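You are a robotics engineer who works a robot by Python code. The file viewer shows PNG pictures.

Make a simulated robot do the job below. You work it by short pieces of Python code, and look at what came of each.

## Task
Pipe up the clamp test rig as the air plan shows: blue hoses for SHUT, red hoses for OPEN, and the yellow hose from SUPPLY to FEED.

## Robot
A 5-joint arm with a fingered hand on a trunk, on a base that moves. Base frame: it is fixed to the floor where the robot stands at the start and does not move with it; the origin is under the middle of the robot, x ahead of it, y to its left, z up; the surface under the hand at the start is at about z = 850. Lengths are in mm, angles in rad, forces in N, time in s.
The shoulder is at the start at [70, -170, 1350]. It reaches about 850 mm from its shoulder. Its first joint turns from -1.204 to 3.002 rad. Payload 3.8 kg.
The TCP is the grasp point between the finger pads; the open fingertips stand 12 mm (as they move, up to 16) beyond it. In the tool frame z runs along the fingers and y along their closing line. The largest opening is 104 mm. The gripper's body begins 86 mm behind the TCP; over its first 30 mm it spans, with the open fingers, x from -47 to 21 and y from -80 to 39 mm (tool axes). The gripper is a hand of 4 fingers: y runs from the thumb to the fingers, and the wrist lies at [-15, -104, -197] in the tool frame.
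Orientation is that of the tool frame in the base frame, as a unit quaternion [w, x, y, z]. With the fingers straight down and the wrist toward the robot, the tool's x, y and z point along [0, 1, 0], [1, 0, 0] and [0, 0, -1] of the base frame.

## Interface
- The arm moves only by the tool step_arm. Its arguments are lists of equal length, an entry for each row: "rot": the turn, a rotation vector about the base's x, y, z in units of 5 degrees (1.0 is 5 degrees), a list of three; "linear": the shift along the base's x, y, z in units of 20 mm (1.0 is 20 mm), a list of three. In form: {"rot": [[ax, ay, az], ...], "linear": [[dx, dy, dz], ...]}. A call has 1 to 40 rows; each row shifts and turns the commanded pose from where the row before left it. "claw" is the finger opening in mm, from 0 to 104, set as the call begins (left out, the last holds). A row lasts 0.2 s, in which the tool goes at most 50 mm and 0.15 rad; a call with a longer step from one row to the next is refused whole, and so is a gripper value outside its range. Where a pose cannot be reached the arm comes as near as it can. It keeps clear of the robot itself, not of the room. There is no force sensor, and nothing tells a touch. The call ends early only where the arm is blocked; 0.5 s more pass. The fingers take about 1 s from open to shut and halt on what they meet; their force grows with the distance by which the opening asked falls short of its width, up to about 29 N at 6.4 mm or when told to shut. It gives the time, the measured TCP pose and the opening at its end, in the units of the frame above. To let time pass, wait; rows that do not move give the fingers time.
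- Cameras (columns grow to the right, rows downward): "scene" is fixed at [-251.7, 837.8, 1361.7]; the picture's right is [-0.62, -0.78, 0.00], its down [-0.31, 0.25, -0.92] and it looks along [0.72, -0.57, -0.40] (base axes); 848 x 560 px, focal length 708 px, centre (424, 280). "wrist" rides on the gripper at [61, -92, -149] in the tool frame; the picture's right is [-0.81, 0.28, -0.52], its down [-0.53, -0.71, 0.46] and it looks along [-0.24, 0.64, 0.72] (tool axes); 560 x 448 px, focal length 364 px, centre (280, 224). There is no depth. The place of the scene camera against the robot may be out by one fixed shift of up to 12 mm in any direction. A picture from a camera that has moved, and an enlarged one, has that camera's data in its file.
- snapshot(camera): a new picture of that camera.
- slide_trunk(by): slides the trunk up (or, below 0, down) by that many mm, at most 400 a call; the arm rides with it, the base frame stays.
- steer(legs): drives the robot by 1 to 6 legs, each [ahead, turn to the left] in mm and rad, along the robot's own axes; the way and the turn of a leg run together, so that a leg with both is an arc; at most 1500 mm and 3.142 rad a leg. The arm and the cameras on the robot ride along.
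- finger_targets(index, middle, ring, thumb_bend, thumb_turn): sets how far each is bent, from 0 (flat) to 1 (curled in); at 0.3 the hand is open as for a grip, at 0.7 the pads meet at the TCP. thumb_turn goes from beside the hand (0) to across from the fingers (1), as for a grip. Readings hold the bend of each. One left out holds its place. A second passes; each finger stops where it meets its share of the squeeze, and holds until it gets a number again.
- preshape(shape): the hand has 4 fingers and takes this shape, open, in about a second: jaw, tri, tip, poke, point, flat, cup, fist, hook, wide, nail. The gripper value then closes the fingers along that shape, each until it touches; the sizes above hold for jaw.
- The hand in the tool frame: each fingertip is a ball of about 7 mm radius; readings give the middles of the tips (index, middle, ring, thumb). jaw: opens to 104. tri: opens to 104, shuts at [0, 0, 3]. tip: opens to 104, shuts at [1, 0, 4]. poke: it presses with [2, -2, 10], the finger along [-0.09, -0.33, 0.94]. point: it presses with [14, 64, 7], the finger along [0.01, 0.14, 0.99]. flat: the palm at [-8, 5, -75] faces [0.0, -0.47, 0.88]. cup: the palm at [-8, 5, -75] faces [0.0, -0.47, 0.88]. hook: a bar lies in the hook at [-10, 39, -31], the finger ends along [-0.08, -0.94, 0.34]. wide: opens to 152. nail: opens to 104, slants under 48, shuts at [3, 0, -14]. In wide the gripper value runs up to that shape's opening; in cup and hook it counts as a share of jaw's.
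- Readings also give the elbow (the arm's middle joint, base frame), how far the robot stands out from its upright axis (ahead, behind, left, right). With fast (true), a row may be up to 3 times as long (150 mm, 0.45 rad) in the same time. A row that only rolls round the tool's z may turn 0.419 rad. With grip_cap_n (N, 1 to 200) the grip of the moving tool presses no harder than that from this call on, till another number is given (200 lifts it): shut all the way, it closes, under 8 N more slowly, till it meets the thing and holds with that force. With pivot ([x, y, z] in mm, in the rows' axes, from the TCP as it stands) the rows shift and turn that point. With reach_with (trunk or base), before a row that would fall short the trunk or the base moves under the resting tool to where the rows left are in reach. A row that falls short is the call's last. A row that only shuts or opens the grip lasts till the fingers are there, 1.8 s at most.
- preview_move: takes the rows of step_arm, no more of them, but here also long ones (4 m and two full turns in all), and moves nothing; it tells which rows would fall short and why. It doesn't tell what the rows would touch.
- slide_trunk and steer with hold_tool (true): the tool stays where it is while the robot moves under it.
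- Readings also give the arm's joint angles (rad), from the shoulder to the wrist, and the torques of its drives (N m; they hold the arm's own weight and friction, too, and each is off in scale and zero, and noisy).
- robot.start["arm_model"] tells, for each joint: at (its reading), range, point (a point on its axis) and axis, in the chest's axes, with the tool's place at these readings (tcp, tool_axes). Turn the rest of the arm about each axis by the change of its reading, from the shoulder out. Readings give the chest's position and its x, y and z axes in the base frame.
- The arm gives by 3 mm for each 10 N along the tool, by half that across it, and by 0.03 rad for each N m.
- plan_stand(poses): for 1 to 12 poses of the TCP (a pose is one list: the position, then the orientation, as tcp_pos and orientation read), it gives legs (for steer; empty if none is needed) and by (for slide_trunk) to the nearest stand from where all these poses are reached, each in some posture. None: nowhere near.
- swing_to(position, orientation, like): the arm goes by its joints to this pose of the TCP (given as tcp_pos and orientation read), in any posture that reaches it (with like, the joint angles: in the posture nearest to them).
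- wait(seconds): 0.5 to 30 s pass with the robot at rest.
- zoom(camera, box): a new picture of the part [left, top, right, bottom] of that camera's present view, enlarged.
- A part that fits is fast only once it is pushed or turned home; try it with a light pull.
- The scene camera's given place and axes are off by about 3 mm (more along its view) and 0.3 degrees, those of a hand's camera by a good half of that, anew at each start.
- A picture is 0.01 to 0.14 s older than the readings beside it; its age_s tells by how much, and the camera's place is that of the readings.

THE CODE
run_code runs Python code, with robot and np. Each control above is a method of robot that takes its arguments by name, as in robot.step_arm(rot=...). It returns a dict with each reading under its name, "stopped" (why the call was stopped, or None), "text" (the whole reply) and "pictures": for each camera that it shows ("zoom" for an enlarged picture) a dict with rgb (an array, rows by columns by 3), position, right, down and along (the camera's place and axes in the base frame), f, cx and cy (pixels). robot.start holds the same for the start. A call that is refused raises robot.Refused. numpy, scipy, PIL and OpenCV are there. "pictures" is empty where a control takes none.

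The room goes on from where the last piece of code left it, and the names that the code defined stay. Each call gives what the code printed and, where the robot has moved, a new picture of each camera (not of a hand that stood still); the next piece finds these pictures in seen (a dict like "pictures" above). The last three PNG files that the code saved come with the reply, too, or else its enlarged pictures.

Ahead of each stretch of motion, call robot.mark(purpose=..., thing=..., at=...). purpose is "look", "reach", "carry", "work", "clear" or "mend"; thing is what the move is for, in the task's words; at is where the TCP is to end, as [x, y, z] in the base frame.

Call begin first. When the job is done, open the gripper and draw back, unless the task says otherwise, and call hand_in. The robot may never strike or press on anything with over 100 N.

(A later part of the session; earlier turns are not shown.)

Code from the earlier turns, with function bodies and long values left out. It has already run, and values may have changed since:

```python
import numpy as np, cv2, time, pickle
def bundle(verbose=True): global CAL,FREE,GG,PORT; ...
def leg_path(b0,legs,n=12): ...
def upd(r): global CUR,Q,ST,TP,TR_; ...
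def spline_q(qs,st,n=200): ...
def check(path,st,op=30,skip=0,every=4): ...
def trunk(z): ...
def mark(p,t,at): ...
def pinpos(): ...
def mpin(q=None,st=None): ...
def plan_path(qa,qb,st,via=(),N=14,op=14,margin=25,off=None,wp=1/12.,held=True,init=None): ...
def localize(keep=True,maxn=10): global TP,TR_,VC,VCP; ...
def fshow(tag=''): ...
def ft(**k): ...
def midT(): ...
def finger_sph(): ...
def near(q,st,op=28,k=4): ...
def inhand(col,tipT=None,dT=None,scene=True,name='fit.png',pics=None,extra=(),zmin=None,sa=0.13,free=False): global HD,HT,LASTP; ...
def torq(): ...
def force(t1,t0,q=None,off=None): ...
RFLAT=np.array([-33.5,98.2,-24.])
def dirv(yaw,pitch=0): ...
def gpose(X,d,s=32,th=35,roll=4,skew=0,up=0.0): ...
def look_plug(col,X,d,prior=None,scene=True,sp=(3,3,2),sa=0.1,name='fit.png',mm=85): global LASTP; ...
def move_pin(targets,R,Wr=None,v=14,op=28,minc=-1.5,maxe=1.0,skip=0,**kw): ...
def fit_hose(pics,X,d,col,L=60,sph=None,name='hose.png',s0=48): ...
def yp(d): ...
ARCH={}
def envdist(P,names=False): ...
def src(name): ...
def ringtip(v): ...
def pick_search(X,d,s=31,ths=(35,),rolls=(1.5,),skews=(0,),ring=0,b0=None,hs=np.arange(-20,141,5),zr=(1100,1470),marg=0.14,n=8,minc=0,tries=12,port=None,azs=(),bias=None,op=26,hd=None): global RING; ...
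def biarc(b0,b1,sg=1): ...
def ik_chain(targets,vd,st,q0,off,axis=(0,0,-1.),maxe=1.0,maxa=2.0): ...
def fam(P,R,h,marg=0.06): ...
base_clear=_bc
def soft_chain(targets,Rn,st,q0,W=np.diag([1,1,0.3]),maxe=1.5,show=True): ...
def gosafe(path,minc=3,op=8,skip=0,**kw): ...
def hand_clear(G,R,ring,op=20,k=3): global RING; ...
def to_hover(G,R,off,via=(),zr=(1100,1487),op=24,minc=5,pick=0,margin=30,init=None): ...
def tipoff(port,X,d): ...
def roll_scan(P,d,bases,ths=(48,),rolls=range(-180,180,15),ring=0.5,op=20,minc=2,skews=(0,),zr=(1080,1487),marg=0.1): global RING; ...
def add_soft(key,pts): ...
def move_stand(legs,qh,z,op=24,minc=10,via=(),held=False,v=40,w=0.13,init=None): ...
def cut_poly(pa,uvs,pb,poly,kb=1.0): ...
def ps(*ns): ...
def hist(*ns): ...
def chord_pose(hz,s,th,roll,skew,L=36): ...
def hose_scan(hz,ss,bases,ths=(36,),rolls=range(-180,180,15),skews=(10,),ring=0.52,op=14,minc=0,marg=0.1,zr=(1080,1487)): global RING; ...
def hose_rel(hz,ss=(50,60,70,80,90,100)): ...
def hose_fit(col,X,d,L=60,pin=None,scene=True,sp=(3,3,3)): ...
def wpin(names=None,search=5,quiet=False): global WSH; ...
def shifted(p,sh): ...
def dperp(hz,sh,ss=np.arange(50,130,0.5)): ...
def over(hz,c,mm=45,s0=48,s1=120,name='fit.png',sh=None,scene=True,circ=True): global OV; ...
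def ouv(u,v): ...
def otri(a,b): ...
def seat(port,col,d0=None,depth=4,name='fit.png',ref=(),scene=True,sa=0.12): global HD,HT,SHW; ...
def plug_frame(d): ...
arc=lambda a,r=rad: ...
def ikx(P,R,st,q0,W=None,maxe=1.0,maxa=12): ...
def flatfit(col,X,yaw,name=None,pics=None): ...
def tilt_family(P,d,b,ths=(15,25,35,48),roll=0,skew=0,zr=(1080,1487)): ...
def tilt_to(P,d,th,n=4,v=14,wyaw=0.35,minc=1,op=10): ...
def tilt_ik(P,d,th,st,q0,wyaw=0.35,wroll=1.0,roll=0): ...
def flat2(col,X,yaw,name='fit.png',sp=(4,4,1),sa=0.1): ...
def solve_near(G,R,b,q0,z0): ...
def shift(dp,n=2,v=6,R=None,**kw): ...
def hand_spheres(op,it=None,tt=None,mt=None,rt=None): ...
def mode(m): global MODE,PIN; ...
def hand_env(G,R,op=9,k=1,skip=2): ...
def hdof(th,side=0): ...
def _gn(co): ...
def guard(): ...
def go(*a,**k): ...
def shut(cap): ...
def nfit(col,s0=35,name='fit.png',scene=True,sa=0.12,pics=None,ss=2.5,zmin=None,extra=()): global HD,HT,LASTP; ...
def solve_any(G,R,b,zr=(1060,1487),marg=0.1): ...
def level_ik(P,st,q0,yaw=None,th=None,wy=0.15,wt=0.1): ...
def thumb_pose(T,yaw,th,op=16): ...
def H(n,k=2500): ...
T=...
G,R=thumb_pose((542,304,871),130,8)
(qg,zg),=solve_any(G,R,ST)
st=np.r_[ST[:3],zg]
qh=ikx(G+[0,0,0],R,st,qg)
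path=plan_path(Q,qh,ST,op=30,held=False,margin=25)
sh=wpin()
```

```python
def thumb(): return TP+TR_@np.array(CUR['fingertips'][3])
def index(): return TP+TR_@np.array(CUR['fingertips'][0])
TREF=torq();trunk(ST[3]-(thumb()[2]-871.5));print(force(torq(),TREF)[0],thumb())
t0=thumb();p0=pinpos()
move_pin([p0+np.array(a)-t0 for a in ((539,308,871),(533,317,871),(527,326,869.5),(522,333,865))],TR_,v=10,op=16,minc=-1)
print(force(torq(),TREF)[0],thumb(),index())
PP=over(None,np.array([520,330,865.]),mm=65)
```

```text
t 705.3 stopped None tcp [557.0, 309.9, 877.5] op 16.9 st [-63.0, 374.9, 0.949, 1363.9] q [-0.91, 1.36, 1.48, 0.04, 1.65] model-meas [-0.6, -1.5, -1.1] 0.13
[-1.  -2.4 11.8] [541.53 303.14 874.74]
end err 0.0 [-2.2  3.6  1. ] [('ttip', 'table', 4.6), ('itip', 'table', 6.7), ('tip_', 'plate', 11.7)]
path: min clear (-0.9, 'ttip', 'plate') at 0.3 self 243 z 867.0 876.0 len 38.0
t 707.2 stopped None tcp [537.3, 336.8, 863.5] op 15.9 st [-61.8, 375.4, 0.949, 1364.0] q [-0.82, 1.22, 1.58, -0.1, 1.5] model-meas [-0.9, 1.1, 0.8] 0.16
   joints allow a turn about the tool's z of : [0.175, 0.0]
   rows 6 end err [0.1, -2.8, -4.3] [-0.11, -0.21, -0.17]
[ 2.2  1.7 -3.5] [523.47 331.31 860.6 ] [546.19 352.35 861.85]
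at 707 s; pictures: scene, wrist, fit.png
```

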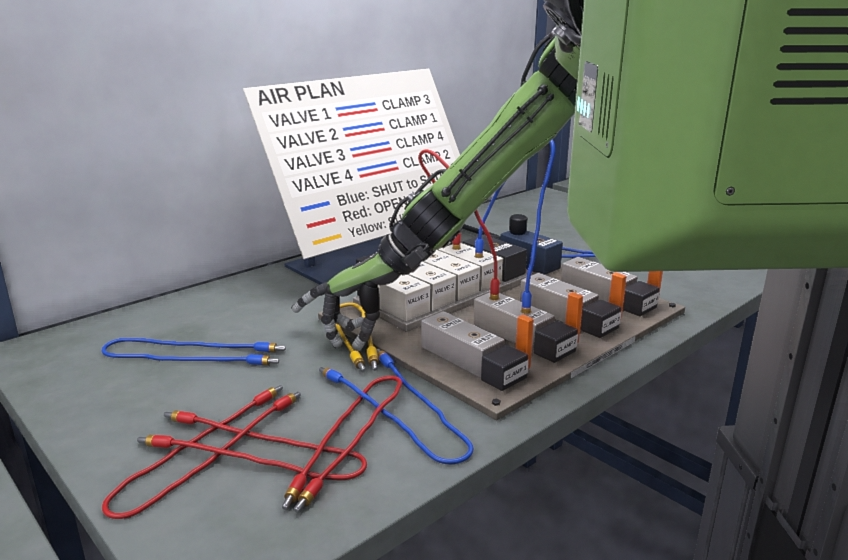

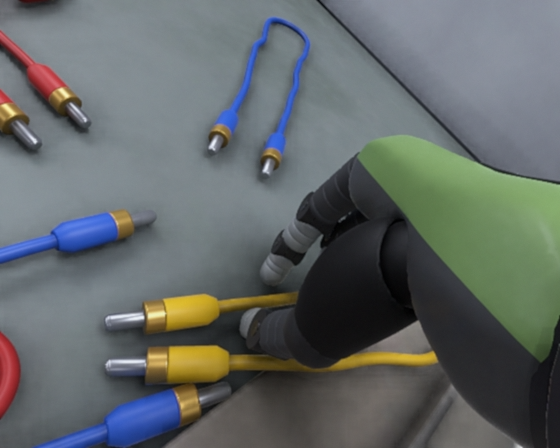

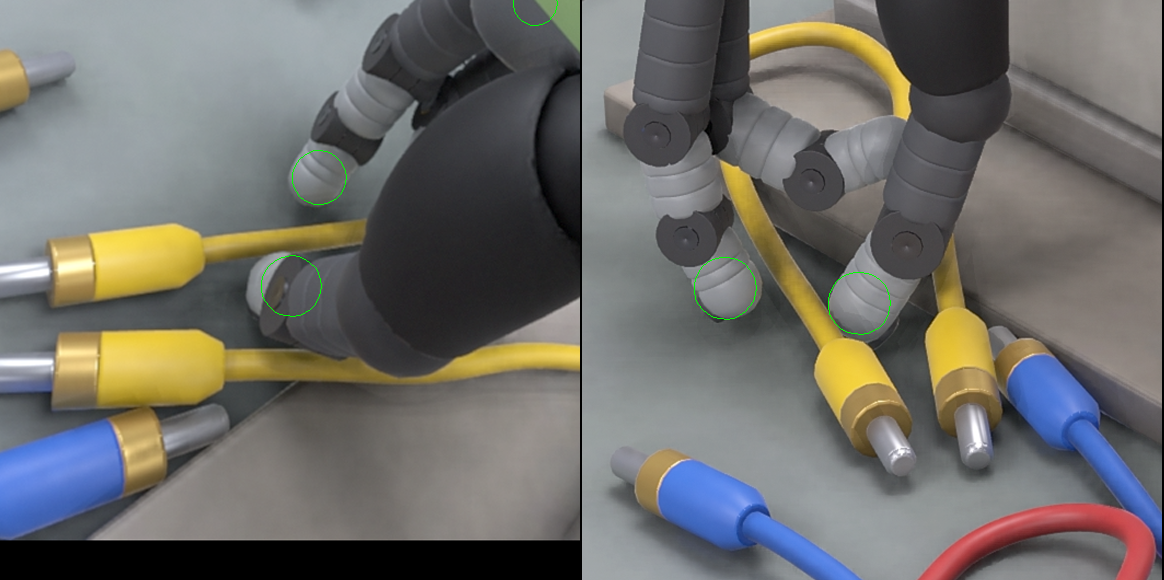

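```python
fshow()
X,d=look_plug('yellow',np.array([472,358,855.]),dirv(163,-6),name=None);print(X.round(1),yp(d))
hz=fit_hose(PP,X,d,'yellow',70,finger_sph(),name='hose.png')
hose_rel(hz,(50,55,60,65,70,80,90,100,110))
for s in (50,60,70,80,100):print(s,hz(s)[0].round(1),yp(hz(s)[1]))
dv=dperp(hz,np.zeros(3));print(dv)
```

```text
t 707.2 fingers op 15.9 bend [0.63, 0.86, 0.01, 0.65, 0.99] [[6.2, 16.5, 3.6], [-8.6, -14.6, -30.4], [-31.8, 97.1, -23.9], [4.1, -14.4, 2.4]] 
fit n [52, 48] err 0.13 tip [462.4, 360.8, 857.3] yaw 163.3 pitch -3.6
  theta 8.5 side -34.8 {'i': [82.8, 15.9, -1.3], 'm': [81.3, -20.9, 30.1], 'r': [163.0, 58.4, 20.3], 't': [67.1, -10.8, -0.4]} op 15.9
[462.4 360.8 857.3] (163, -4)
hose obs [19, 34]
   hose in tool frame, from the tips middle {50: [19.0, -16.3, 1.8], 55: [15.0, -13.4, 1.2], 60: [11.0, -10.4, 0.7], 65: [7.0, -7.5, 0.3], 70: [2.9, -4.6, 0.0], 80: [-5.3, 1.1, -0.4], 90: [-13.5, 6.8, -0.8], 100: [-21.9, 12.3, -1.2], 110: [-30.2, 17.7, -1.6]}
50 [510.2 346.6 860.6] (165, -4)
60 [519.8 343.9 861.1] (165, -2)
70 [529.4 341.2 861.2] (164, 1)
80 [539.  338.4 861. ] (164, 1)
100 [558.1 332.5 860.6] (162, 1)
   s 75.0 y -1.7 beyond -0.1 theta 3 side -35
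[-1.35 -1.09 -0.  ]
at 707 s; pictures: hose.png
```

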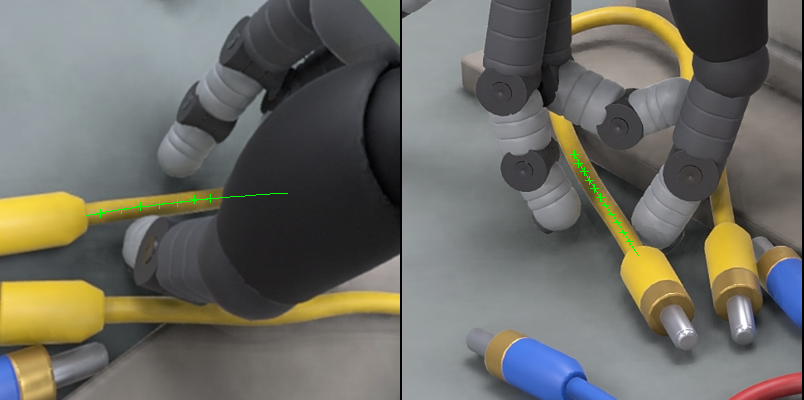

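```python
P=hz(58)[0];RING=np.array(CUR['fingertips'][2])
for yaw in (140,148,155,160):
    for th in (3,8,15):
        G,R=gpose(P+[0,0,-2],dirv(yaw,0),0,th,0,0);print(yaw,th,[(q.round(2).tolist(),round(z),near(q,np.r_[ST[:3],z],16,4)) for q,z in solve_any(G,R,ST)])
```

```text
140 3 [([-0.92, 1.38, 1.64, -0.07, 1.47], 1350, [('ttip', 'table', 0.5), ('itip', 'table', 0.6), ('tip_', 'plate', 9.3), ('idip', 'table', 12.1)])]
140 8 [([-0.93, 1.39, 1.58, 0.06, 1.53], 1346, [('ttip', 'table', 0.6), ('itip', 'table', 0.7), ('tip_', 'plate', 8.6), ('idip', 'table', 12.0)])]
140 15 [([-0.93, 1.4, 1.5, 0.24, 1.62], 1336, [('fa', 'arch', -4.4), ('ttip', 'table', 0.6), ('itip', 'table', 0.7), ('tip_', 'plate', 7.5)])]
148 3 [([-0.94, 1.42, 1.6, 0.06, 1.4], 1344, [('ttip', 'table', 0.5), ('itip', 'table', 0.6), ('tip_', 'plate', 8.3), ('idip', 'table', 12.1)])]
148 8 [([-0.95, 1.44, 1.54, 0.18, 1.47], 1338, [('ttip', 'table', 0.6), ('itip', 'table', 0.7), ('fa', 'arch', 6.1), ('tip_', 'plate', 7.8)])]
148 15 [([-0.95, 1.46, 1.46, 0.36, 1.56], 1324, [('fa', 'arch', -10.6), ('ttip', 'table', 0.6), ('itip', 'table', 0.7), ('tip_', 'plate', 6.9)])]
155 3 [([-0.96, 1.46, 1.56, 0.16, 1.34], 1338, [('ttip', 'table', 0.5), ('itip', 'table', 0.6), ('tip_', 'plate', 7.7), ('idip', 'table', 12.1)])]
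155 8 [([-0.97, 1.48, 1.5, 0.29, 1.41], 1329, [('ttip', 'table', 0.6), ('itip', 'table', 0.7), ('fa', 'arch', 1.2), ('tip_', 'plate', 7.4)])]
155 15 [([-0.97, 1.51, 1.42, 0.47, 1.51], 1313, [('fa', 'arch', -12.0), ('ttip', 'table', 0.6), ('itip', 'table', 0.7), ('tip_', 'plate', 6.6)])]
160 3 [([-0.97, 1.49, 1.53, 0.24, 1.3], 1333, [('ttip', 'table', 0.5), ('itip', 'table', 0.6), ('tip_', 'plate', 7.5), ('fa', 'arch', 8.5)])]
160 8 [([-0.98, 1.52, 1.48, 0.37, 1.37], 1323, [('fa', 'arch', -0.5), ('ttip', 'table', 0.6), ('itip', 'table', 0.7), ('tip_', 'plate', 7.2)])]
160 15 [([-0.98, 1.55, 1.4, 0.54, 1.48], 1305, [('fa', 'arch', -10.6), ('ttip', 'table', 0.6), ('itip', 'table', 0.7), ('tip_', 'plate', 6.5)])]
at 707 s; pictures: none, as the robot has not moved
```

```python
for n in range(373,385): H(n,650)
print(src('ringtip')[1]);print([ringtip(v).round().tolist() for v in (0,.3,.5,.6,.68,.74,.79,.85)])
```

```text
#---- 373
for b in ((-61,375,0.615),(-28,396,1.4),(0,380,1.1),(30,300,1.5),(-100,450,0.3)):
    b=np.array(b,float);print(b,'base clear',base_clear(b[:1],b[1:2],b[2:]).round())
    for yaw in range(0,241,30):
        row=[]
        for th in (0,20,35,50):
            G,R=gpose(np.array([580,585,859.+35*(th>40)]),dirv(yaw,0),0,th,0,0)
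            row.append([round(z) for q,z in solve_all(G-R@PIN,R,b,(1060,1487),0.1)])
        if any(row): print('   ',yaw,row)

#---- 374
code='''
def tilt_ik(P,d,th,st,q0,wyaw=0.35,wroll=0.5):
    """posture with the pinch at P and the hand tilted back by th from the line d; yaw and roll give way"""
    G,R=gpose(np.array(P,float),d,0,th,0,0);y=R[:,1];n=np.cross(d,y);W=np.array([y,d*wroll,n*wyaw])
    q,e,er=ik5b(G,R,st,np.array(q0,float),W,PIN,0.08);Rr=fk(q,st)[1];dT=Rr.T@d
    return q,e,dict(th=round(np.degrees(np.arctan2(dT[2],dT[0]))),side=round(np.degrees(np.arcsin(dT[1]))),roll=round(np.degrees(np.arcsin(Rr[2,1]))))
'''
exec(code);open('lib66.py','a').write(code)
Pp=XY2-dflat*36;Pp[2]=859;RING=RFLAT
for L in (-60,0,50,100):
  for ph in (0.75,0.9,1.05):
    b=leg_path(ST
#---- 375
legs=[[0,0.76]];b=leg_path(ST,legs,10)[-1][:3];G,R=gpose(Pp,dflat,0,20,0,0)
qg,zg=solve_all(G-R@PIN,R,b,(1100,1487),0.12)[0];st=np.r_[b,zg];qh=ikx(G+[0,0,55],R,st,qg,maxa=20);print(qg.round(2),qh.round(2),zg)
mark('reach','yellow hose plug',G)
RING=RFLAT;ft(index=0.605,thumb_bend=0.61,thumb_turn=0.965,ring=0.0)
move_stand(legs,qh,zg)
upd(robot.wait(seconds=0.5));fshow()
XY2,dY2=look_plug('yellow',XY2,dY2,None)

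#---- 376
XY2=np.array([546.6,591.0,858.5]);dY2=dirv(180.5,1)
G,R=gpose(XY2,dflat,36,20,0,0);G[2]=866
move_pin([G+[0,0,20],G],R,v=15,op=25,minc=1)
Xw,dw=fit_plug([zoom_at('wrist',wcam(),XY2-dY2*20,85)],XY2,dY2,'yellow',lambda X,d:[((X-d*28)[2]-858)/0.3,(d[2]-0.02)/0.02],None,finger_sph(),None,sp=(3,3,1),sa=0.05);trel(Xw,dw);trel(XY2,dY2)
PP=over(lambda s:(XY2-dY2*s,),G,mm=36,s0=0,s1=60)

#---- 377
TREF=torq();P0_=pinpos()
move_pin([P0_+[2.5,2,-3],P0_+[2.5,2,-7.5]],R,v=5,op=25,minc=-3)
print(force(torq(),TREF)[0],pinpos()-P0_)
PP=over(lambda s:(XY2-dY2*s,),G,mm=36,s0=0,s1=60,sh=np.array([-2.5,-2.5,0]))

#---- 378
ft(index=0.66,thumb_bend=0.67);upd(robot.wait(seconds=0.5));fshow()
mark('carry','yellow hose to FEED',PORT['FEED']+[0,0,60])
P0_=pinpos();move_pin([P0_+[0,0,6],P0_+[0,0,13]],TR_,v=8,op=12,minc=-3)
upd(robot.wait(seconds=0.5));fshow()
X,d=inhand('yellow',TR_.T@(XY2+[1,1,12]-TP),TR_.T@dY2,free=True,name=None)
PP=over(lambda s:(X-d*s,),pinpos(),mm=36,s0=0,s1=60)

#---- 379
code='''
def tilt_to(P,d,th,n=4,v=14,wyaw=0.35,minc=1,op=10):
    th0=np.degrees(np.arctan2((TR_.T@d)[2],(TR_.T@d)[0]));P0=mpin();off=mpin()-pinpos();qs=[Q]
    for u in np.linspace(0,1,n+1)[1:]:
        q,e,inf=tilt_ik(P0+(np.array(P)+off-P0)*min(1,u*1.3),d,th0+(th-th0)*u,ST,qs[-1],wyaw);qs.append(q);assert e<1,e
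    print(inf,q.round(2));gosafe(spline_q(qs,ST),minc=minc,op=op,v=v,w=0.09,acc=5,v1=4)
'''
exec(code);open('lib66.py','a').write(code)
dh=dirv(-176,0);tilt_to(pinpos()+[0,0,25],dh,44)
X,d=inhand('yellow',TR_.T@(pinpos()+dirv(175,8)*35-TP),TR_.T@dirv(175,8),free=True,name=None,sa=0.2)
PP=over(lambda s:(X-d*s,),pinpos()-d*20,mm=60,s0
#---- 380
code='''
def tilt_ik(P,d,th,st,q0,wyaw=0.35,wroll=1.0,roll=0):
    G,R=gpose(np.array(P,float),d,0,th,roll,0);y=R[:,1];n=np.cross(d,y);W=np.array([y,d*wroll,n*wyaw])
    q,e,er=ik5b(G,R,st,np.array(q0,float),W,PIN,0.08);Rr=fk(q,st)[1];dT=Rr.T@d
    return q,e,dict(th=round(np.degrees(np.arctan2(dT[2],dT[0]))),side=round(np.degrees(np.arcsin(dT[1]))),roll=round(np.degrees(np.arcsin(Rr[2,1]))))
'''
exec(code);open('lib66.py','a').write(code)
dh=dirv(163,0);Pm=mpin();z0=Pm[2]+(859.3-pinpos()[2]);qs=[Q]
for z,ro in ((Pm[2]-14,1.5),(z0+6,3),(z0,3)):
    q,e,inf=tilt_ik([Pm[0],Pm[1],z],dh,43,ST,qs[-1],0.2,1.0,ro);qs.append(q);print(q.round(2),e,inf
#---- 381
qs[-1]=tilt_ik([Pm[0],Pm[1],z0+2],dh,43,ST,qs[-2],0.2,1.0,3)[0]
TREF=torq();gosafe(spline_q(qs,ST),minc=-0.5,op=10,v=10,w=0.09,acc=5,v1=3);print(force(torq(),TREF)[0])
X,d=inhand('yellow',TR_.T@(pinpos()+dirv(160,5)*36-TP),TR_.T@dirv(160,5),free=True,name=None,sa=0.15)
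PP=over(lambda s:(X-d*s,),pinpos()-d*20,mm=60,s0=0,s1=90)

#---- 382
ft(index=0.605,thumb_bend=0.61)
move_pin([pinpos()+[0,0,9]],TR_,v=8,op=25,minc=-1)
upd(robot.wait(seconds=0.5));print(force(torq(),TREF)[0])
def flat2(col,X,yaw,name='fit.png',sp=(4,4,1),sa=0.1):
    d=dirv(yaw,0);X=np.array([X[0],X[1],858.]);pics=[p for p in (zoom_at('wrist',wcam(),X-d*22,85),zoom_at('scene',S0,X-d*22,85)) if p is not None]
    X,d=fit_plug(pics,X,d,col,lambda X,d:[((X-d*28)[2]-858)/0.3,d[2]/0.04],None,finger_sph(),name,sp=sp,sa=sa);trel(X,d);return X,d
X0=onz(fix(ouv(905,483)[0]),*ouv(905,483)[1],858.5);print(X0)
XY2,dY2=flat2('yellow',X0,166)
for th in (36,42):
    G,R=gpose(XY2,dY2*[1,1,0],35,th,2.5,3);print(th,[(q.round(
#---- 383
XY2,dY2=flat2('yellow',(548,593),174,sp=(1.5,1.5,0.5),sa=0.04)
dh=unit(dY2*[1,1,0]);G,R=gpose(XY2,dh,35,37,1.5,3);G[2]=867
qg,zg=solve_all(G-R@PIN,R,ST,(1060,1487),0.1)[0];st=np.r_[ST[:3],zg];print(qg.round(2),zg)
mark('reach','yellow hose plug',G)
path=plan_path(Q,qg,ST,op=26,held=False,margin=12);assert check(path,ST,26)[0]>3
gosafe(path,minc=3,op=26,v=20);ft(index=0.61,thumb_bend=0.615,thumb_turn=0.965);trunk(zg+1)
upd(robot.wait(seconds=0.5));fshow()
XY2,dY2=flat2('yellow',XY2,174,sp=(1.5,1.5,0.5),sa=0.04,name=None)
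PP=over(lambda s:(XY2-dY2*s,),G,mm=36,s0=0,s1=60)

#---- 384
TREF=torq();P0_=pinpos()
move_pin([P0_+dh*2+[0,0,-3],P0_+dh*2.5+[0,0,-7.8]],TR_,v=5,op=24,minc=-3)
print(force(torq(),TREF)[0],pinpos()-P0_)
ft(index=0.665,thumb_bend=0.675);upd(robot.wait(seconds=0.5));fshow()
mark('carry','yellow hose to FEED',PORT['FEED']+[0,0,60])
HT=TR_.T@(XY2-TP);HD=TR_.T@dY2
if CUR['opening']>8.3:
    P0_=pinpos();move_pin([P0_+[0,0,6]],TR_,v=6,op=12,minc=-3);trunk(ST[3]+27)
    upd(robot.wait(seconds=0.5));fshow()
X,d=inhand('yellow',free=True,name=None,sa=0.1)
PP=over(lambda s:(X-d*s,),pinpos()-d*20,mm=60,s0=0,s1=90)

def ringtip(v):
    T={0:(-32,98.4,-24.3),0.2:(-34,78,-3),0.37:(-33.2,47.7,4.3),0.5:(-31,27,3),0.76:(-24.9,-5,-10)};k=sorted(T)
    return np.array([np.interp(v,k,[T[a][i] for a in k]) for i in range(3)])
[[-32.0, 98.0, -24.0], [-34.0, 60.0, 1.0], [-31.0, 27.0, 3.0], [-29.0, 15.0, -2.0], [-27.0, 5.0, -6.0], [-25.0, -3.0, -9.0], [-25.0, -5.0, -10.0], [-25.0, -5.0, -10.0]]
at 707 s; pictures: none, as the robot has not moved
```

```python
RING=RFLAT
print(ARCH.keys(), [ (k,np.round(v[np.argmax(v[:,2])])) for k,v in ARCH.items()])
for L in (0,60,120):
  for ph in (0,0.2,0.4,0.6):
    b=leg_path(ST,[[L,0],[0,ph]],4)[-1][:3] if L else leg_path(ST,[[0,ph]],4)[-1][:3]
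    bc=base_clear(b[:1],b[1:2],b[2:])[0]
    for yaw,th in ((150,25),(150,33),(158,33)):
        G,R=gpose(P+[0,0,-1.5],dirv(yaw,0),0,th,0,0)
        print(L,ph,round(bc),yaw,th,[(q.round(2).tolist(),round(z),near(q,np.r_[b,z],16,5)[:5]) for q,z in solve_any(G,R,b)][:1])
```

```text
dict_keys(['a', 'r']) [('a', array([ 446.,   44., 1153.])), ('r', array([ 548.,  167., 1124.]))]
0 0 131 150 25 [([-0.94, 1.49, 1.33, 0.64, 1.68], 1293, [('fa', 'arch', -24.3), ('ttip', 'table', 1.1), ('itip', 'table', 1.3), ('fa', 'arch', 5.5), ('tip_', 'plate', 5.7)])]
0 0 131 150 33 [([-0.92, 1.5, 1.25, 0.84, 1.78], 1265, [('fa', 'arch', -18.0), ('fa', 'arch', -12.1), ('ttip', 'table', 1.2), ('itip', 'table', 1.4), ('rtip', 'table', 1.7)])]
0 0 131 158 33 [([-0.94, 1.58, 1.21, 0.96, 1.74], 1244, [('fa', 'arch', -27.0), ('ttip', 'table', 1.2), ('itip', 'table', 1.4), ('rtip', 'table', 1.7), ('fa', 'arch', 2.1)])]
0 0.2 112 150 25 [([-0.95, 1.23, 1.11, 0.76, 1.58], 1347, [('fa', 'arch', -15.9), ('ttip', 'table', 1.1), ('itip', 'table', 1.3), ('tip_', 'plate', 5.7), ('rtip', 'table', 8.3)])]
0 0.2 112 150 33 [([-0.94, 1.25, 1.02, 0.95, 1.68], 1317, [('fa', 'arch', -9.3), ('fa', 'arch', -7.9), ('ttip', 'table', 1.2), ('itip', 'table', 1.4), ('rtip', 'table', 1.7)])]
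0 0.2 112 158 33 [([-0.98, 1.33, 1.0, 1.06, 1.64], 1294, [('fa', 'arch', -12.7), ('ttip', 'table', 1.2), ('itip', 'table', 1.4), ('rtip', 'table', 1.7), ('tip_', 'plate', 4.2)])]
0 0.4 77 150 25 [([-0.91, 1.01, 0.81, 0.93, 1.51], 1384, [('fa', 'arch', -3.4), ('ttip', 'table', 1.1), ('itip', 'table', 1.3), ('tip_', 'plate', 5.7), ('rtip', 'table', 8.3)])]
0 0.4 77 150 33 [([-0.91, 1.04, 0.72, 1.13, 1.62], 1349, [('ttip', 'table', 1.2), ('itip', 'table', 1.4), ('rtip', 'table', 1.7), ('fa', 'arch', 1.7), ('palm2', 'V1', 2.0)])]
0 0.4 77 158 33 [([-0.96, 1.11, 0.73, 1.22, 1.58], 1322, [('ttip', 'table', 1.2), ('itip', 'table', 1.4), ('rtip', 'table', 1.7), ('tip_', 'plate', 4.2), ('flange', 'V1', 5.1)])]
0 0.6 26 150 25 [([-0.82, 0.83, 0.38, 1.2, 1.48], 1396, [('ttip', 'table', 1.1), ('itip', 'table', 1.3), ('tip_', 'plate', 5.7), ('rtip', 'table', 8.3), ('idip', 'table', 11.7)])]
0 0.6 26 150 33 [([-0.82, 0.86, 0.27, 1.42, 1.6], 1349, [('ttip', 'table', 1.2), ('itip', 'table', 1.4), ('rtip', 'table', 1.7), ('palm2', 'V1', 2.0), ('tip_', 'plate', 4.2)])]
0 0.6 26 158 33 [([-0.9, 0.92, 0.34, 1.47, 1.55], 1323, [('ttip', 'table', 1.2), ('itip', 'table', 1.4), ('rtip', 'table', 1.7), ('tip_', 'plate', 4.2), ('flange', 'V1', 5.1)])]
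60 0 71 150 25 [([-0.99, 1.37, 1.31, 0.68, 1.55], 1328, [('fa', 'arch', -19.7), ('ttip', 'table', 1.1), ('itip', 'table', 1.3), ('tip_', 'plate', 5.7), ('rtip', 'table', 8.3)])]
60 0 71 150 33 [([-0.98, 1.39, 1.22, 0.87, 1.65], 1300, [('fa', 'arch', -13.8), ('fa', 'arch', -10.2), ('ttip', 'table', 1.2), ('itip', 'table', 1.4), ('rtip', 'table', 1.7)])]
60 0 71 158 33 [([-1.01, 1.47, 1.2, 0.97, 1.61], 1281, [('fa', 'arch', -19.1), ('ttip', 'table', 1.2), ('itip', 'table', 1.4), ('rtip', 'table', 1.7), ('fa', 'arch', 3.1)])]
60 0.2 53 150 25 [([-0.99, 1.13, 1.07, 0.81, 1.46], 1372, [('fa', 'arch', -10.2), ('ttip', 'table', 1.1), ('itip', 'table', 1.3), ('tip_', 'plate', 5.7), ('rtip', 'table', 8.3)])]
60 0.2 53 150 33 [([-0.98, 1.15, 0.99, 1.0, 1.57], 1341, [('fa', 'arch', -4.1), ('fa', 'arch', -2.0), ('ttip', 'table', 1.2), ('itip', 'table', 1.4), ('rtip', 'table', 1.7)])]
60 0.2 53 158 33 [([-1.03, 1.23, 0.99, 1.09, 1.53], 1319, [('fa', 'arch', -3.5), ('ttip', 'table', 1.2), ('itip', 'table', 1.4), ('rtip', 'table', 1.7), ('tip_', 'plate', 4.2)])]
60 0.4 21 150 25 [([-0.93, 0.91, 0.75, 1.0, 1.41], 1402, [('ttip', 'table', 1.1), ('itip', 'table', 1.3), ('fa', 'arch', 3.5), ('tip_', 'plate', 5.7), ('rtip', 'table', 8.3)])]
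60 0.4 21 150 33 [([-0.94, 0.94, 0.67, 1.19, 1.53], 1365, [('ttip', 'table', 1.2), ('itip', 'table', 1.4), ('rtip', 'table', 1.7), ('palm2', 'V1', 2.0), ('tip_', 'plate', 4.2)])]
60 0.4 21 158 33 [([-1.01, 1.02, 0.71, 1.26, 1.48], 1340, [('ttip', 'table', 1.2), ('itip', 'table', 1.4), ('rtip', 'table', 1.7), ('tip_', 'plate', 4.2), ('flange', 'V1', 5.1)])]
60 0.6 -24 150 25 [([-0.82, 0.74, 0.28, 1.3, 1.39], 1405, [('ttip', 'table', 1.1), ('itip', 'table', 1.3), ('tip_', 'plate', 5.7), ('rtip', 'table', 8.3), ('idip', 'table', 11.7)])]
60 0.6 -24 150 33 [([-0.83, 0.78, 0.19, 1.51, 1.51], 1357, [('ttip', 'table', 1.2), ('itip', 'table', 1.4), ('rtip', 'table', 1.7), ('palm2', 'V1', 2.0), ('tip_', 'plate', 4.2)])]
60 0.6 -24 158 33 [([-0.93, 0.83, 0.31, 1.52, 1.46], 1335, [('ttip', 'table', 1.2), ('itip', 'table', 1.4), ('rtip', 'table', 1.7), ('tip_', 'plate', 4.2), ('flange', 'V1', 5.1)])]
120 0 11 150 25 [([-1.04, 1.27, 1.26, 0.74, 1.43], 1352, [('fa', 'arch', -14.1), ('ttip', 'table', 1.1), ('itip', 'table', 1.3), ('tip_', 'plate', 5.7), ('rtip', 'table', 8.3)])]
120 0 11 150 33 [([-1.04, 1.29, 1.18, 0.93, 1.54], 1324, [('fa', 'arch', -7.4), ('fa', 'arch', -6.8), ('ttip', 'table', 1.2), ('itip', 'table', 1.4), ('rtip', 'table', 1.7)])]
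120 0 11 158 33 []
120 0.2 -5 150 25 [([-1.02, 1.03, 1.02, 0.88, 1.36], 1388, [('fa', 'arch', -3.6), ('ttip', 'table', 1.1), ('itip', 'table', 1.3), ('tip_', 'plate', 5.7), ('rtip', 'table', 8.3)])]
120 0.2 -5 150 33 [([-1.03, 1.07, 0.94, 1.07, 1.48], 1356, [('ttip', 'table', 1.2), ('fa', 'arch', 1.2), ('itip', 'table', 1.4), ('rtip', 'table', 1.7), ('palm2', 'V1', 2.0)])]
120 0.2 -5 158 33 []
120 0.4 -34 150 25 [([-0.95, 0.82, 0.68, 1.09, 1.32], 1411, [('ttip', 'table', 1.1), ('itip', 'table', 1.3), ('tip_', 'plate', 5.7), ('rtip', 'table', 8.3), ('fa', 'arch', 11.1)])]
120 0.4 -34 150 33 [([-0.97, 0.86, 0.62, 1.27, 1.44], 1372, [('ttip', 'table', 1.2), ('itip', 'table', 1.4), ('rtip', 'table', 1.7), ('palm2', 'V1', 2.0), ('tip_', 'plate', 4.2)])]
120 0.4 -34 158 33 []
120 0.6 -35 150 25 [([-0.82, 0.66, 0.15, 1.43, 1.31], 1402, [('ttip', 'table', 1.1), ('itip', 'table', 1.3), ('tip_', 'plate', 5.7), ('rtip', 'table', 8.3), ('idip', 'table', 11.7)])]
120 0.6 -35 150 33 []
120 0.6 -35 158 33 [([-0.96, 0.75, 0.26, 1.6, 1.38], 1336, [('ttip', 'table', 1.2), ('itip', 'table', 1.4), ('rtip', 'table', 1.7), ('tip_', 'plate', 4.2), ('flange', 'V1', 5.1)])]
at 707 s; pictures: none, as the robot has not moved
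```

```python
P=hz(58)[0];G,R=gpose(P+[0,0,-2],dirv(153,0),0,27,0,0);(qg,zg),=solve_any(G,R,ST);st=np.r_[ST[:3],zg];print(qg.round(2),zg,near(qg,st,16,7))
mark('reach','yellow hose, outer leg',G)
q1=ikx(mpin()+[-4,0,22],TR_,ST,Q);path=spline_q([Q,q1,qg],ST);print(check(path[8:],ST,16))
gosafe(path,minc=-6,op=16,v=22,w=0.11,acc=6)
trunk(zg+17);fshow()
X,d=look_plug('yellow',X,d,name=None,sp=(2,2,1),sa=0.05)
PP=over(hz,G,mm=50)
hz=fit_hose(PP,X,d,'yellow',60,finger_sph(),name=None)
for s in (50,58,70,90):print(s,hz(s)[0].round(1),yp(hz(s)[1]))
print(thumb(),index())
```

```text
[-0.94  1.52  1.3   0.74  1.69] 1279.4322866947027 [('fa', 'arch', -17.9), ('fa', 'arch', -4.2), ('ttip', 'table', 0.7), ('itip', 'table', 0.8), ('tip_', 'plate', 4.9), ('rtip', 'table', 6.1), ('mtip', 'plate', 10.8)]
path: min clear (-11.7, 'wrist', 'arch') at 1.0 self 245 z 868.0 944.0 len 92.0
(np.float64(-11.678247733282873), np.float64(245.04088305638203))
path: min clear (-11.7, 'wrist', 'arch') at 1.0 self 242 z 864.0 944.0 len 97.0
Traceback (most recent call last):
  File "code440", line 4, in <module>
    gosafe(path,minc=-6,op=16,v=22,w=0.11,acc=6)
    ~~~~~~^^^^^^^^^^^^^^^^^^^^^^^^^^^^^^^^^^^^^^
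RuntimeError: too close: not moved
at 707 s; pictures: none, as the robot has not moved
```

```python
gosafe(path,minc=-14,op=16,v=22,w=0.11,acc=6)
trunk(zg+17);fshow()
X,d=look_plug('yellow',X,d,name=None,sp=(2,2,1),sa=0.05)
PP=over(hz,G,mm=50)
hz=fit_hose(PP,X,d,'yellow',60,finger_sph(),name=None)
for s in (50,58,70,90):print(s,hz(s)[0].round(1),yp(hz(s)[1]))
print(thumb(),index())
```

```text
path: min clear (-11.7, 'wrist', 'arch') at 1.0 self 242 z 864.0 944.0 len 97.0
t 709.8 stopped None tcp [525.4, 341.6, 942.9] op 15.9 st [-60.9, 375.8, 0.949, 1361.4] q [-0.94, 1.52, 1.29, 0.74, 1.69] model-meas [0.7, 0.4, -0.2] 0.1
   joints allow a turn about the tool's z of : [0.0, 0.0]
   rows 11 end err [0.8, 1.2, -0.3] [0.25, 0.07, -0.29]
t 711.2 stopped None tcp [524.7, 341.6, 880.2] op 15.9 st [-61.8, 375.5, 0.949, 1299.7] q [-0.94, 1.52, 1.3, 0.74, 1.69] model-meas [-0.9, 0.6, 0.2] 0.13
 t 711.2 fingers op 15.9 bend [0.63, 0.86, 0.01, 0.65, 0.99] [[6.2, 16.5, 3.6], [-8.6, -14.6, -30.4], [-31.8, 97.1, -23.9], [4.1, -14.4, 2.4]] 
fit n [61, 52] err 0.09 tip [462.7, 360.6, 856.7] yaw 162.7 pitch -3.6
  theta 30.7 side -9.8 {'i': [62.0, 17.6, 19.5], 'm': [86.3, -18.2, 41.2], 'r': [121.7, 89.1, 23.7], 't': [59.1, -13.3, 19.5]} op 15.9
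hose obs [0, 21]
50 [510.4 346.  859.6] (162, -1)
58 [518.  343.6 859.8] (162, 0)
70 [529.5 340.1 859.5] (164, 3)
90 [548.6 334.3 858.3] (162, 3)
[513.93 330.93 879.9 ] [525.83 359.55 879.87]
at 711 s; pictures: scene, wrist, fit.png
```

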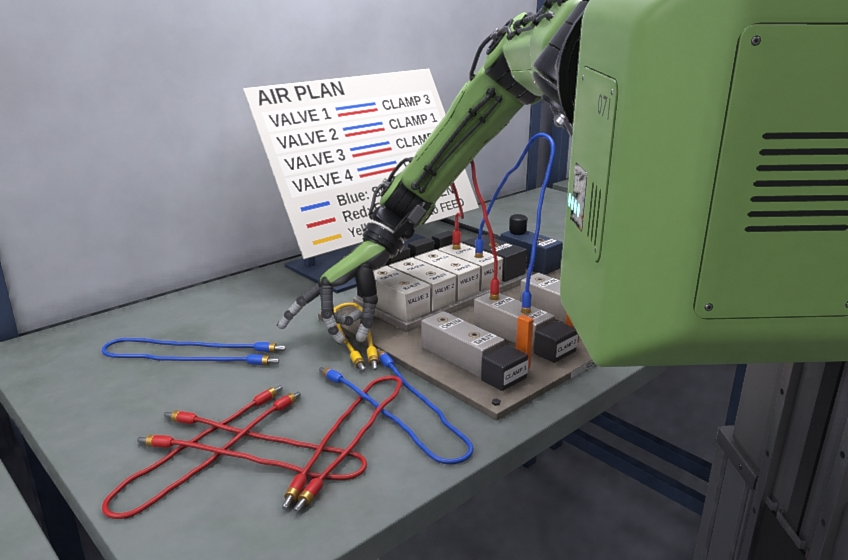

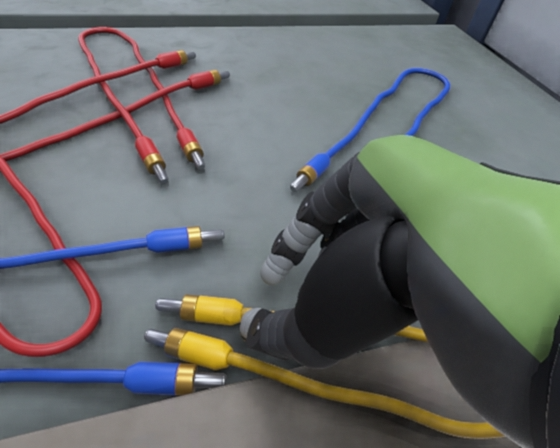

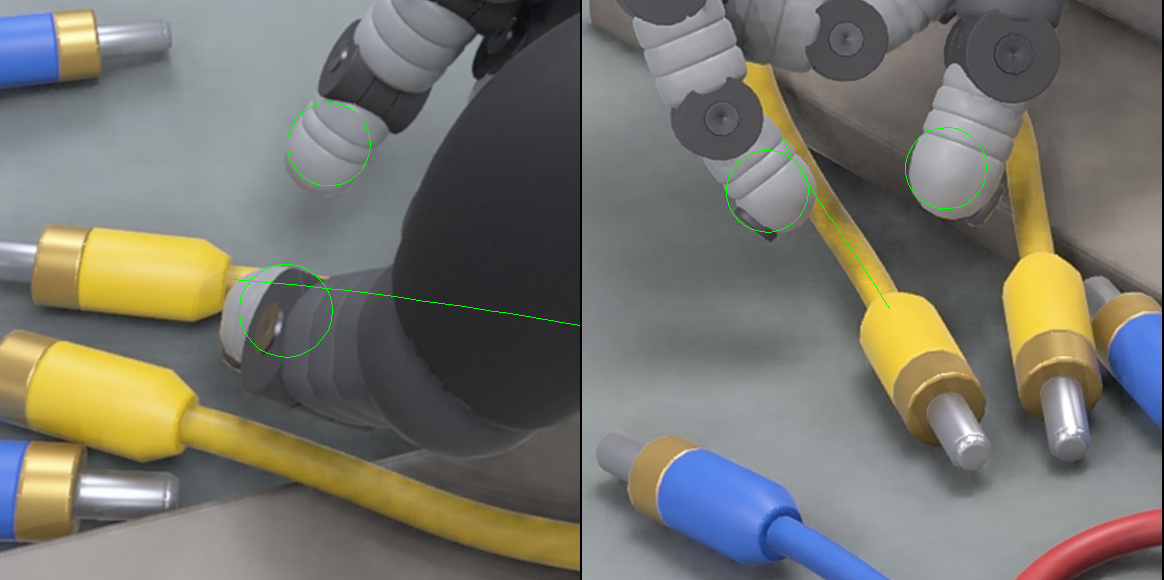

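```python
dh=dirv(163,0);TREF=torq()
shift(dh*1.5-TR_[:,1]*1.2+[0,0,-5],v=6)
trunk(ST[3]-(min(thumb()[2],index()[2])-858.6));print(force(torq(),TREF)[0],thumb(),index())
```

```text
t 712.9 stopped None tcp [524.9, 341.3, 860.5] op 15.0 st [-62.3, 375.6, 0.949, 1283.0] q [-0.94, 1.52, 1.31, 0.72, 1.68] model-meas [-2.1, 0.7, -0.2] 0.15
[ 0.3 -0.   3.7] [512.2  331.69 861.2 ] [526.21 359.24 860.1 ]
at 713 s; pictures: scene, wrist
```

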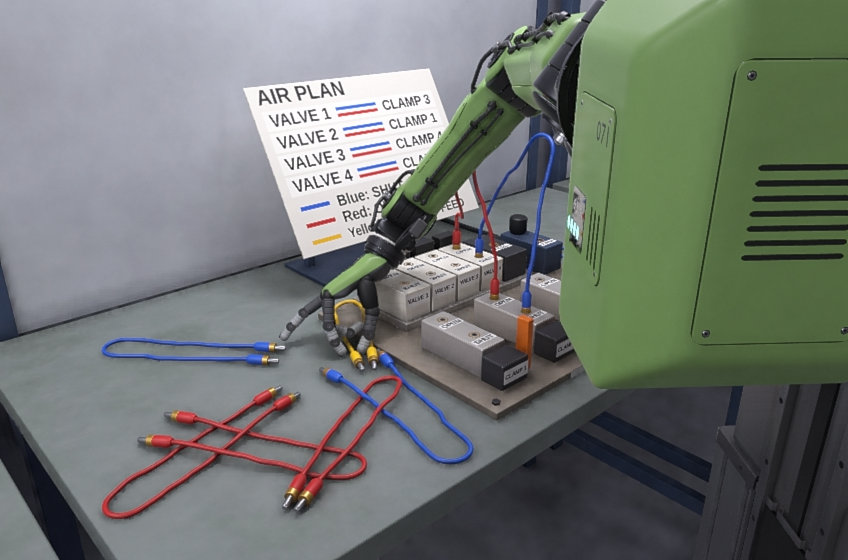

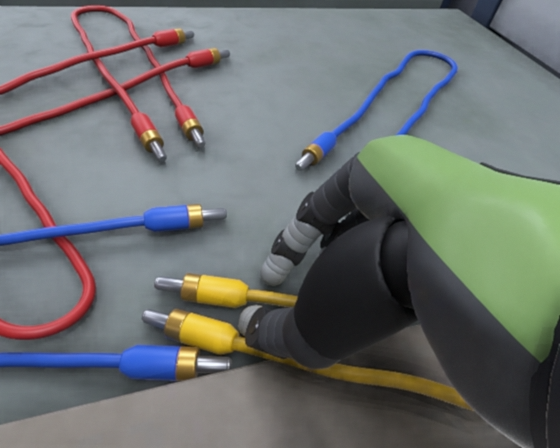

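```python
fshow();PP=over(hz,G,mm=36)
```

```text
t 712.9 fingers op 15.0 bend [0.63, 0.86, 0.01, 0.66, 0.98] [[6.2, 16.5, 3.6], [-8.6, -14.6, -30.4], [-31.8, 97.1, -23.9], [6.4, -14.4, 2.4]]
at 714 s; pictures: fit.png
```

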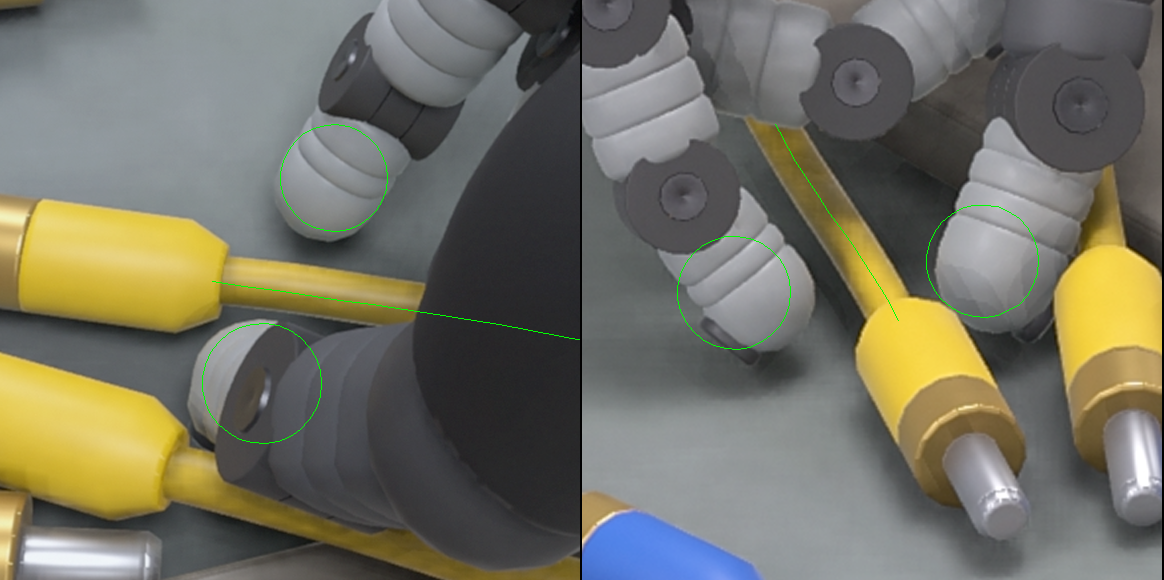

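```python
ft(index=0.70,thumb_bend=0.71,thumb_turn=0.965);upd(robot.wait(seconds=0.5));fshow();print(force(torq(),TREF)[0],thumb(),index())
HT=TR_.T@(X-TP);HD=TR_.T@d
X,d=inhand('yellow',free=True,name=None,sa=0.1)
PP=over(lambda s:(X-d*s,),pinpos(),mm=45,s0=0,s1=100)
```

```text
{'index': 0.7, 'thumb_bend': 0.71, 'thumb_turn': 0.965} t 715.1 fingers op 3.2 bend [0.67, 0.86, 0.01, 0.66, 1.0] [[6.1, 9.5, 5.5], [-10.5, -14.2, -30.2], [-31.8, 97.1, -23.9], [4.3, -7.6, 1.4]] 
 t 716.0 fingers op 2.4 bend [0.64, 0.86, 0.01, 0.74, 1.0] [[6.6, 11.9, 6.1], [-9.8, -13.8, -29.6], [-31.8, 97.1, -23.9], [4.7, -4.8, 1.8]] 
[-0.6  0.2  2.5] [515.94 339.17 861.39] [520.47 355.66 858.46]
t 716.0 n [55, 52] tip [464.3, 362.6, 856.3] yaw/pitch 162 -1.4 | theta 28.1 side -9.9 op 2.4 s/y/deep {'i': [55.6, 10.3, -2.5], 'm': [82.1, -23.9, -20.8], 'r': [117.6, 83.5, -23.4], 't': [56.4, -7.0, -2.5]}
at 716 s; pictures: scene, wrist, fit.png
```

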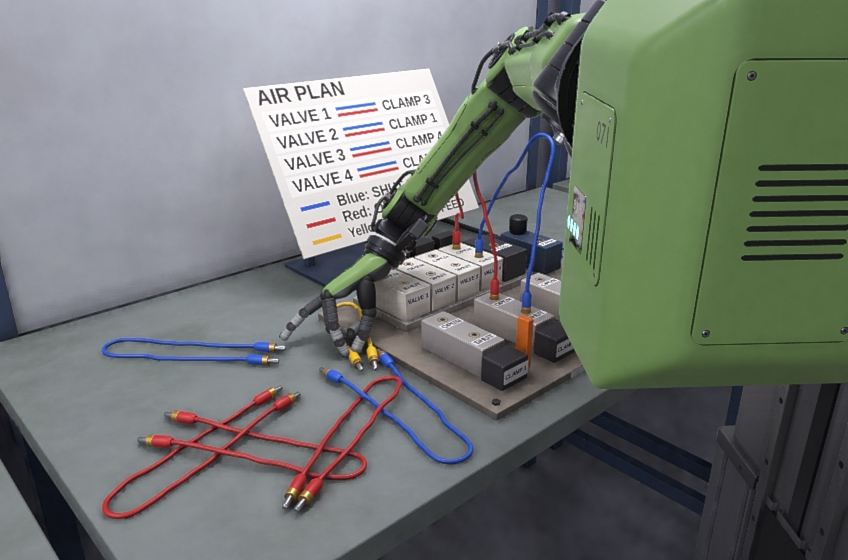

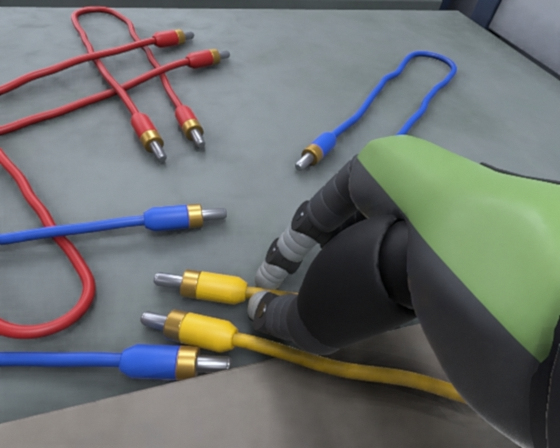

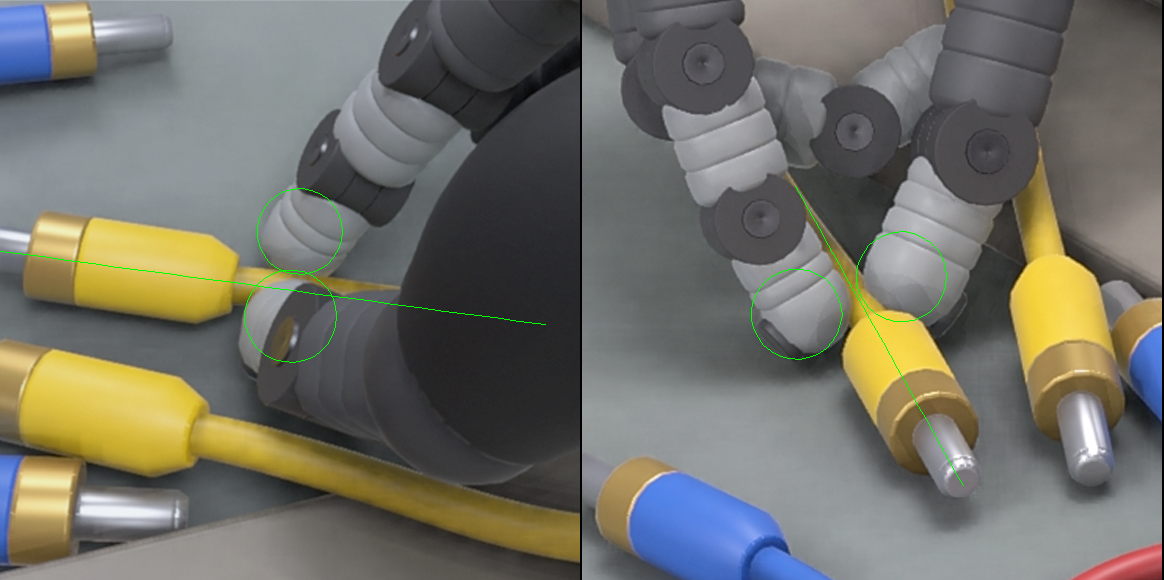

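```python
mark('carry','yellow hose to FEED',PORT['FEED']+[0,0,60])
trunk(ST[3]+10);fshow();upd(robot.wait(seconds=1));fshow()
X,d=inhand('yellow',free=True,name=None,sa=0.1)
PP=over(lambda s:(X-d*s,),pinpos(),mm=36,s0=0,s1=100)
```

```text
t 717.2 stopped None tcp [521.5, 340.7, 868.6] op 2.8 st [-61.0, 375.4, 0.949, 1294.4] q [-0.95, 1.51, 1.31, 0.72, 1.68] model-meas [-0.1, -0.2, 0.9] 0.05
 t 717.2 fingers op 2.8 bend [0.66, 0.86, 0.01, 0.7, 1.0] [[5.4, 10.3, 5.7], [-9.6, -13.1, -30.5], [-31.8, 97.1, -23.9], [3.5, -8.4, 3.5]] 
 t 718.4 fingers op 2.8 bend [0.67, 0.86, 0.01, 0.7, 1.0] [[5.4, 10.3, 5.7], [-9.6, -13.1, -30.5], [-31.8, 97.1, -23.9], [3.5, -8.4, 3.5]] 
t 718.4 n [63, 44] tip [465.3, 360.5, 855.5] yaw/pitch 162 -12.1 | theta 38.9 side -9.0 op 2.8 s/y/deep {'i': [55.9, 10.4, 0.6], 'm': [86.2, -18.6, -17.4], 'r': [116.4, 88.6, -1.2], 't': [55.8, -8.5, 0.6]}
at 718 s; pictures: scene, wrist, fit.png
```

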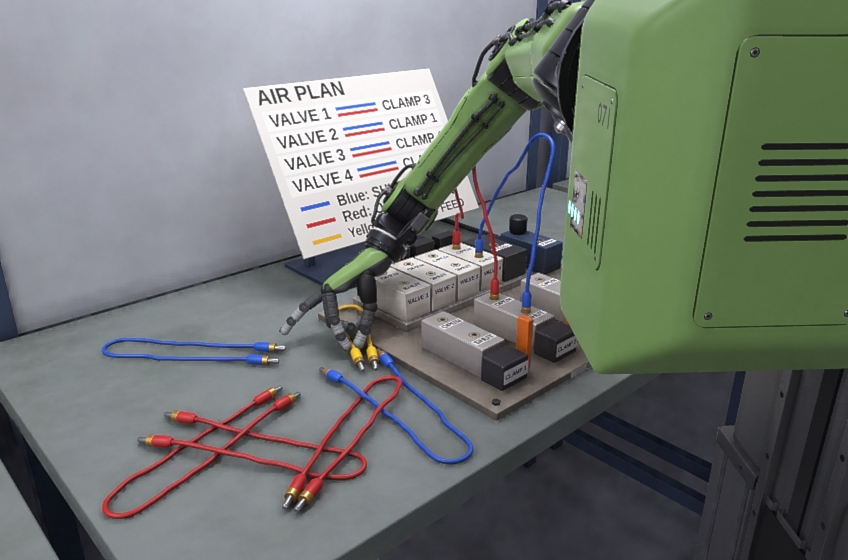

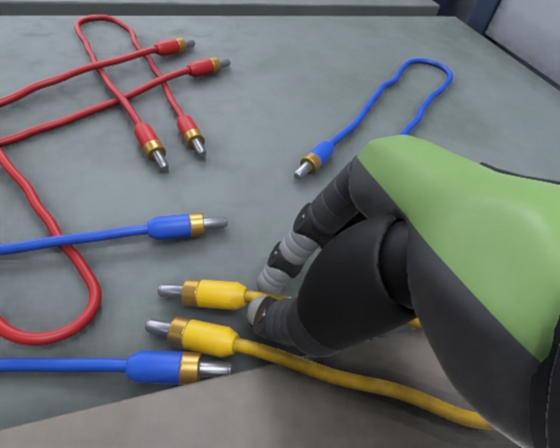

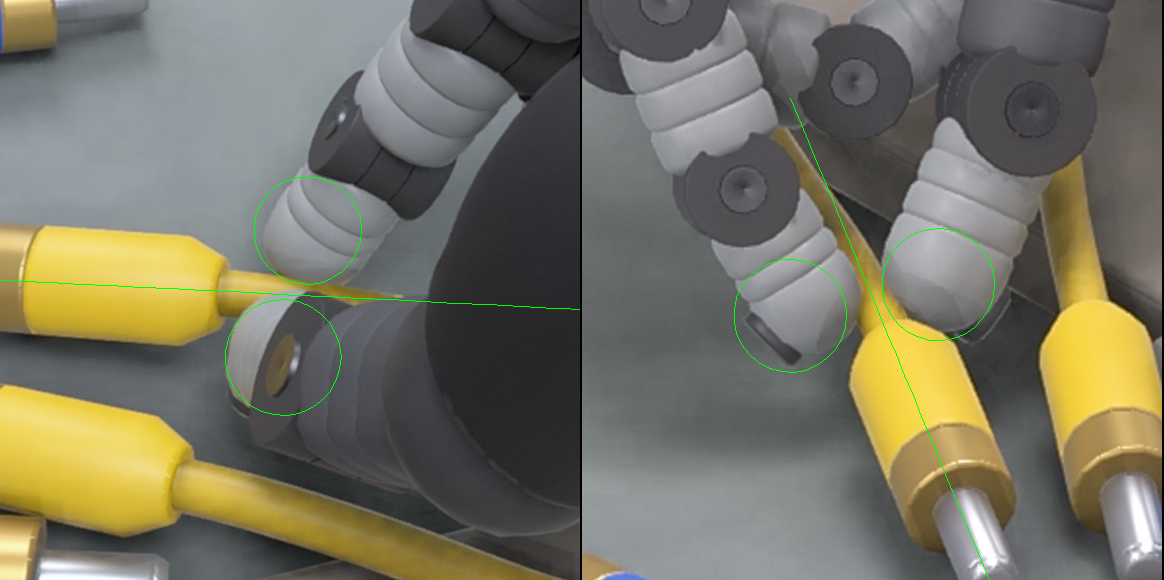

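```python
dh=dirv(153,0)
tilt_to(pinpos()+[3,-1,16],dh,38,n=3,v=10,minc=-30,op=4)
fshow();print(pinpos(),near(Q,ST,4,5))
T=np.array([ringtip(v) for v in (0,0.2,0.37,0.5,0.6,0.68,0.76)])@TR_.T+TP;print(T.round(),envdist(T,True))
X,d=inhand('yellow',free=True,name=None,sa=0.15)
PP=over(lambda s:(X-d*s,),pinpos()-d*20,mm=60,s0=0,s1=100)
```

```text
{'th': 37, 'side': -9, 'roll': 0} [-0.88  1.44  1.23  0.83  1.85]
path: min clear (-34.1, 'fa', 'arch') at 0.82 self 256 z 870.0 885.0 len 15.0
Traceback (most recent call last):
  File "code446", line 2, in <module>
    tilt_to(pinpos()+[3,-1,16],dh,38,n=3,v=10,minc=-30,op=4)
    ~~~~~~~^^^^^^^^^^^^^^^^^^^^^^^^^^^^^^^^^^^^^^^^^^^^^^^^^
RuntimeError: too close: not moved
at 718 s; pictures: none, as the robot has not moved
```

```python
trunk(ST[3]+13);fshow();print(pinpos(),near(Q,ST,4,5))
T=np.array([ringtip(v) for v in (0,0.2,0.37,0.5,0.6,0.68,0.76)])@TR_.T+TP;print(T.round(),envdist(T,True))
X,d=inhand('yellow',free=True,name=None,sa=0.15)
PP=over(lambda s:(X-d*s,),pinpos()-dh*35,mm=70,s0=0,s1=100)
```

```text
t 719.3 stopped None tcp [522.4, 340.9, 881.9] op 2.8 st [-60.9, 375.4, 0.949, 1307.2] q [-0.94, 1.51, 1.31, 0.72, 1.68] model-meas [0.5, 0.0, 1.1] 0.12
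 t 719.3 fingers op 2.8 bend [0.67, 0.86, 0.01, 0.7, 1.0] [[5.4, 10.3, 5.7], [-9.6, -13.1, -30.5], [-31.8, 97.1, -23.9], [3.5, -8.4, 3.5]] 
[516.53 343.97 881.42] [('fa', 'arch', -29.6), ('fa', 'arch', 15.7), ('wrist', 'arch', 16.3), ('ttip', 'plate', 21.3), ('itip', 'table', 24.3)]
[[603. 410. 889.]
 [587. 395. 869.]
 [569. 370. 863.]
 [558. 353. 865.]
 [553. 342. 871.]
 [548. 333. 875.]
 [544. 324. 880.]] (array([38.42, 18.45, 12.23, 14.34, 19.84, 19.74, 18.06]), ['table', 'table', 'table', 'table', 'table', 'plate', 'plate'])
t 719.3 n [63, 31] tip [464.2, 362.7, 869.9] yaw/pitch 160 -12.3 | theta 39.1 side -7.7 op 2.8 s/y/deep {'i': [57.0, 10.5, 2.2], 'm': [88.0, -17.8, -15.7], 'r': [115.7, 90.1, 0.5], 't': [57.3, -8.4, 2.2]}
at 719 s; pictures: scene, wrist, fit.png
```

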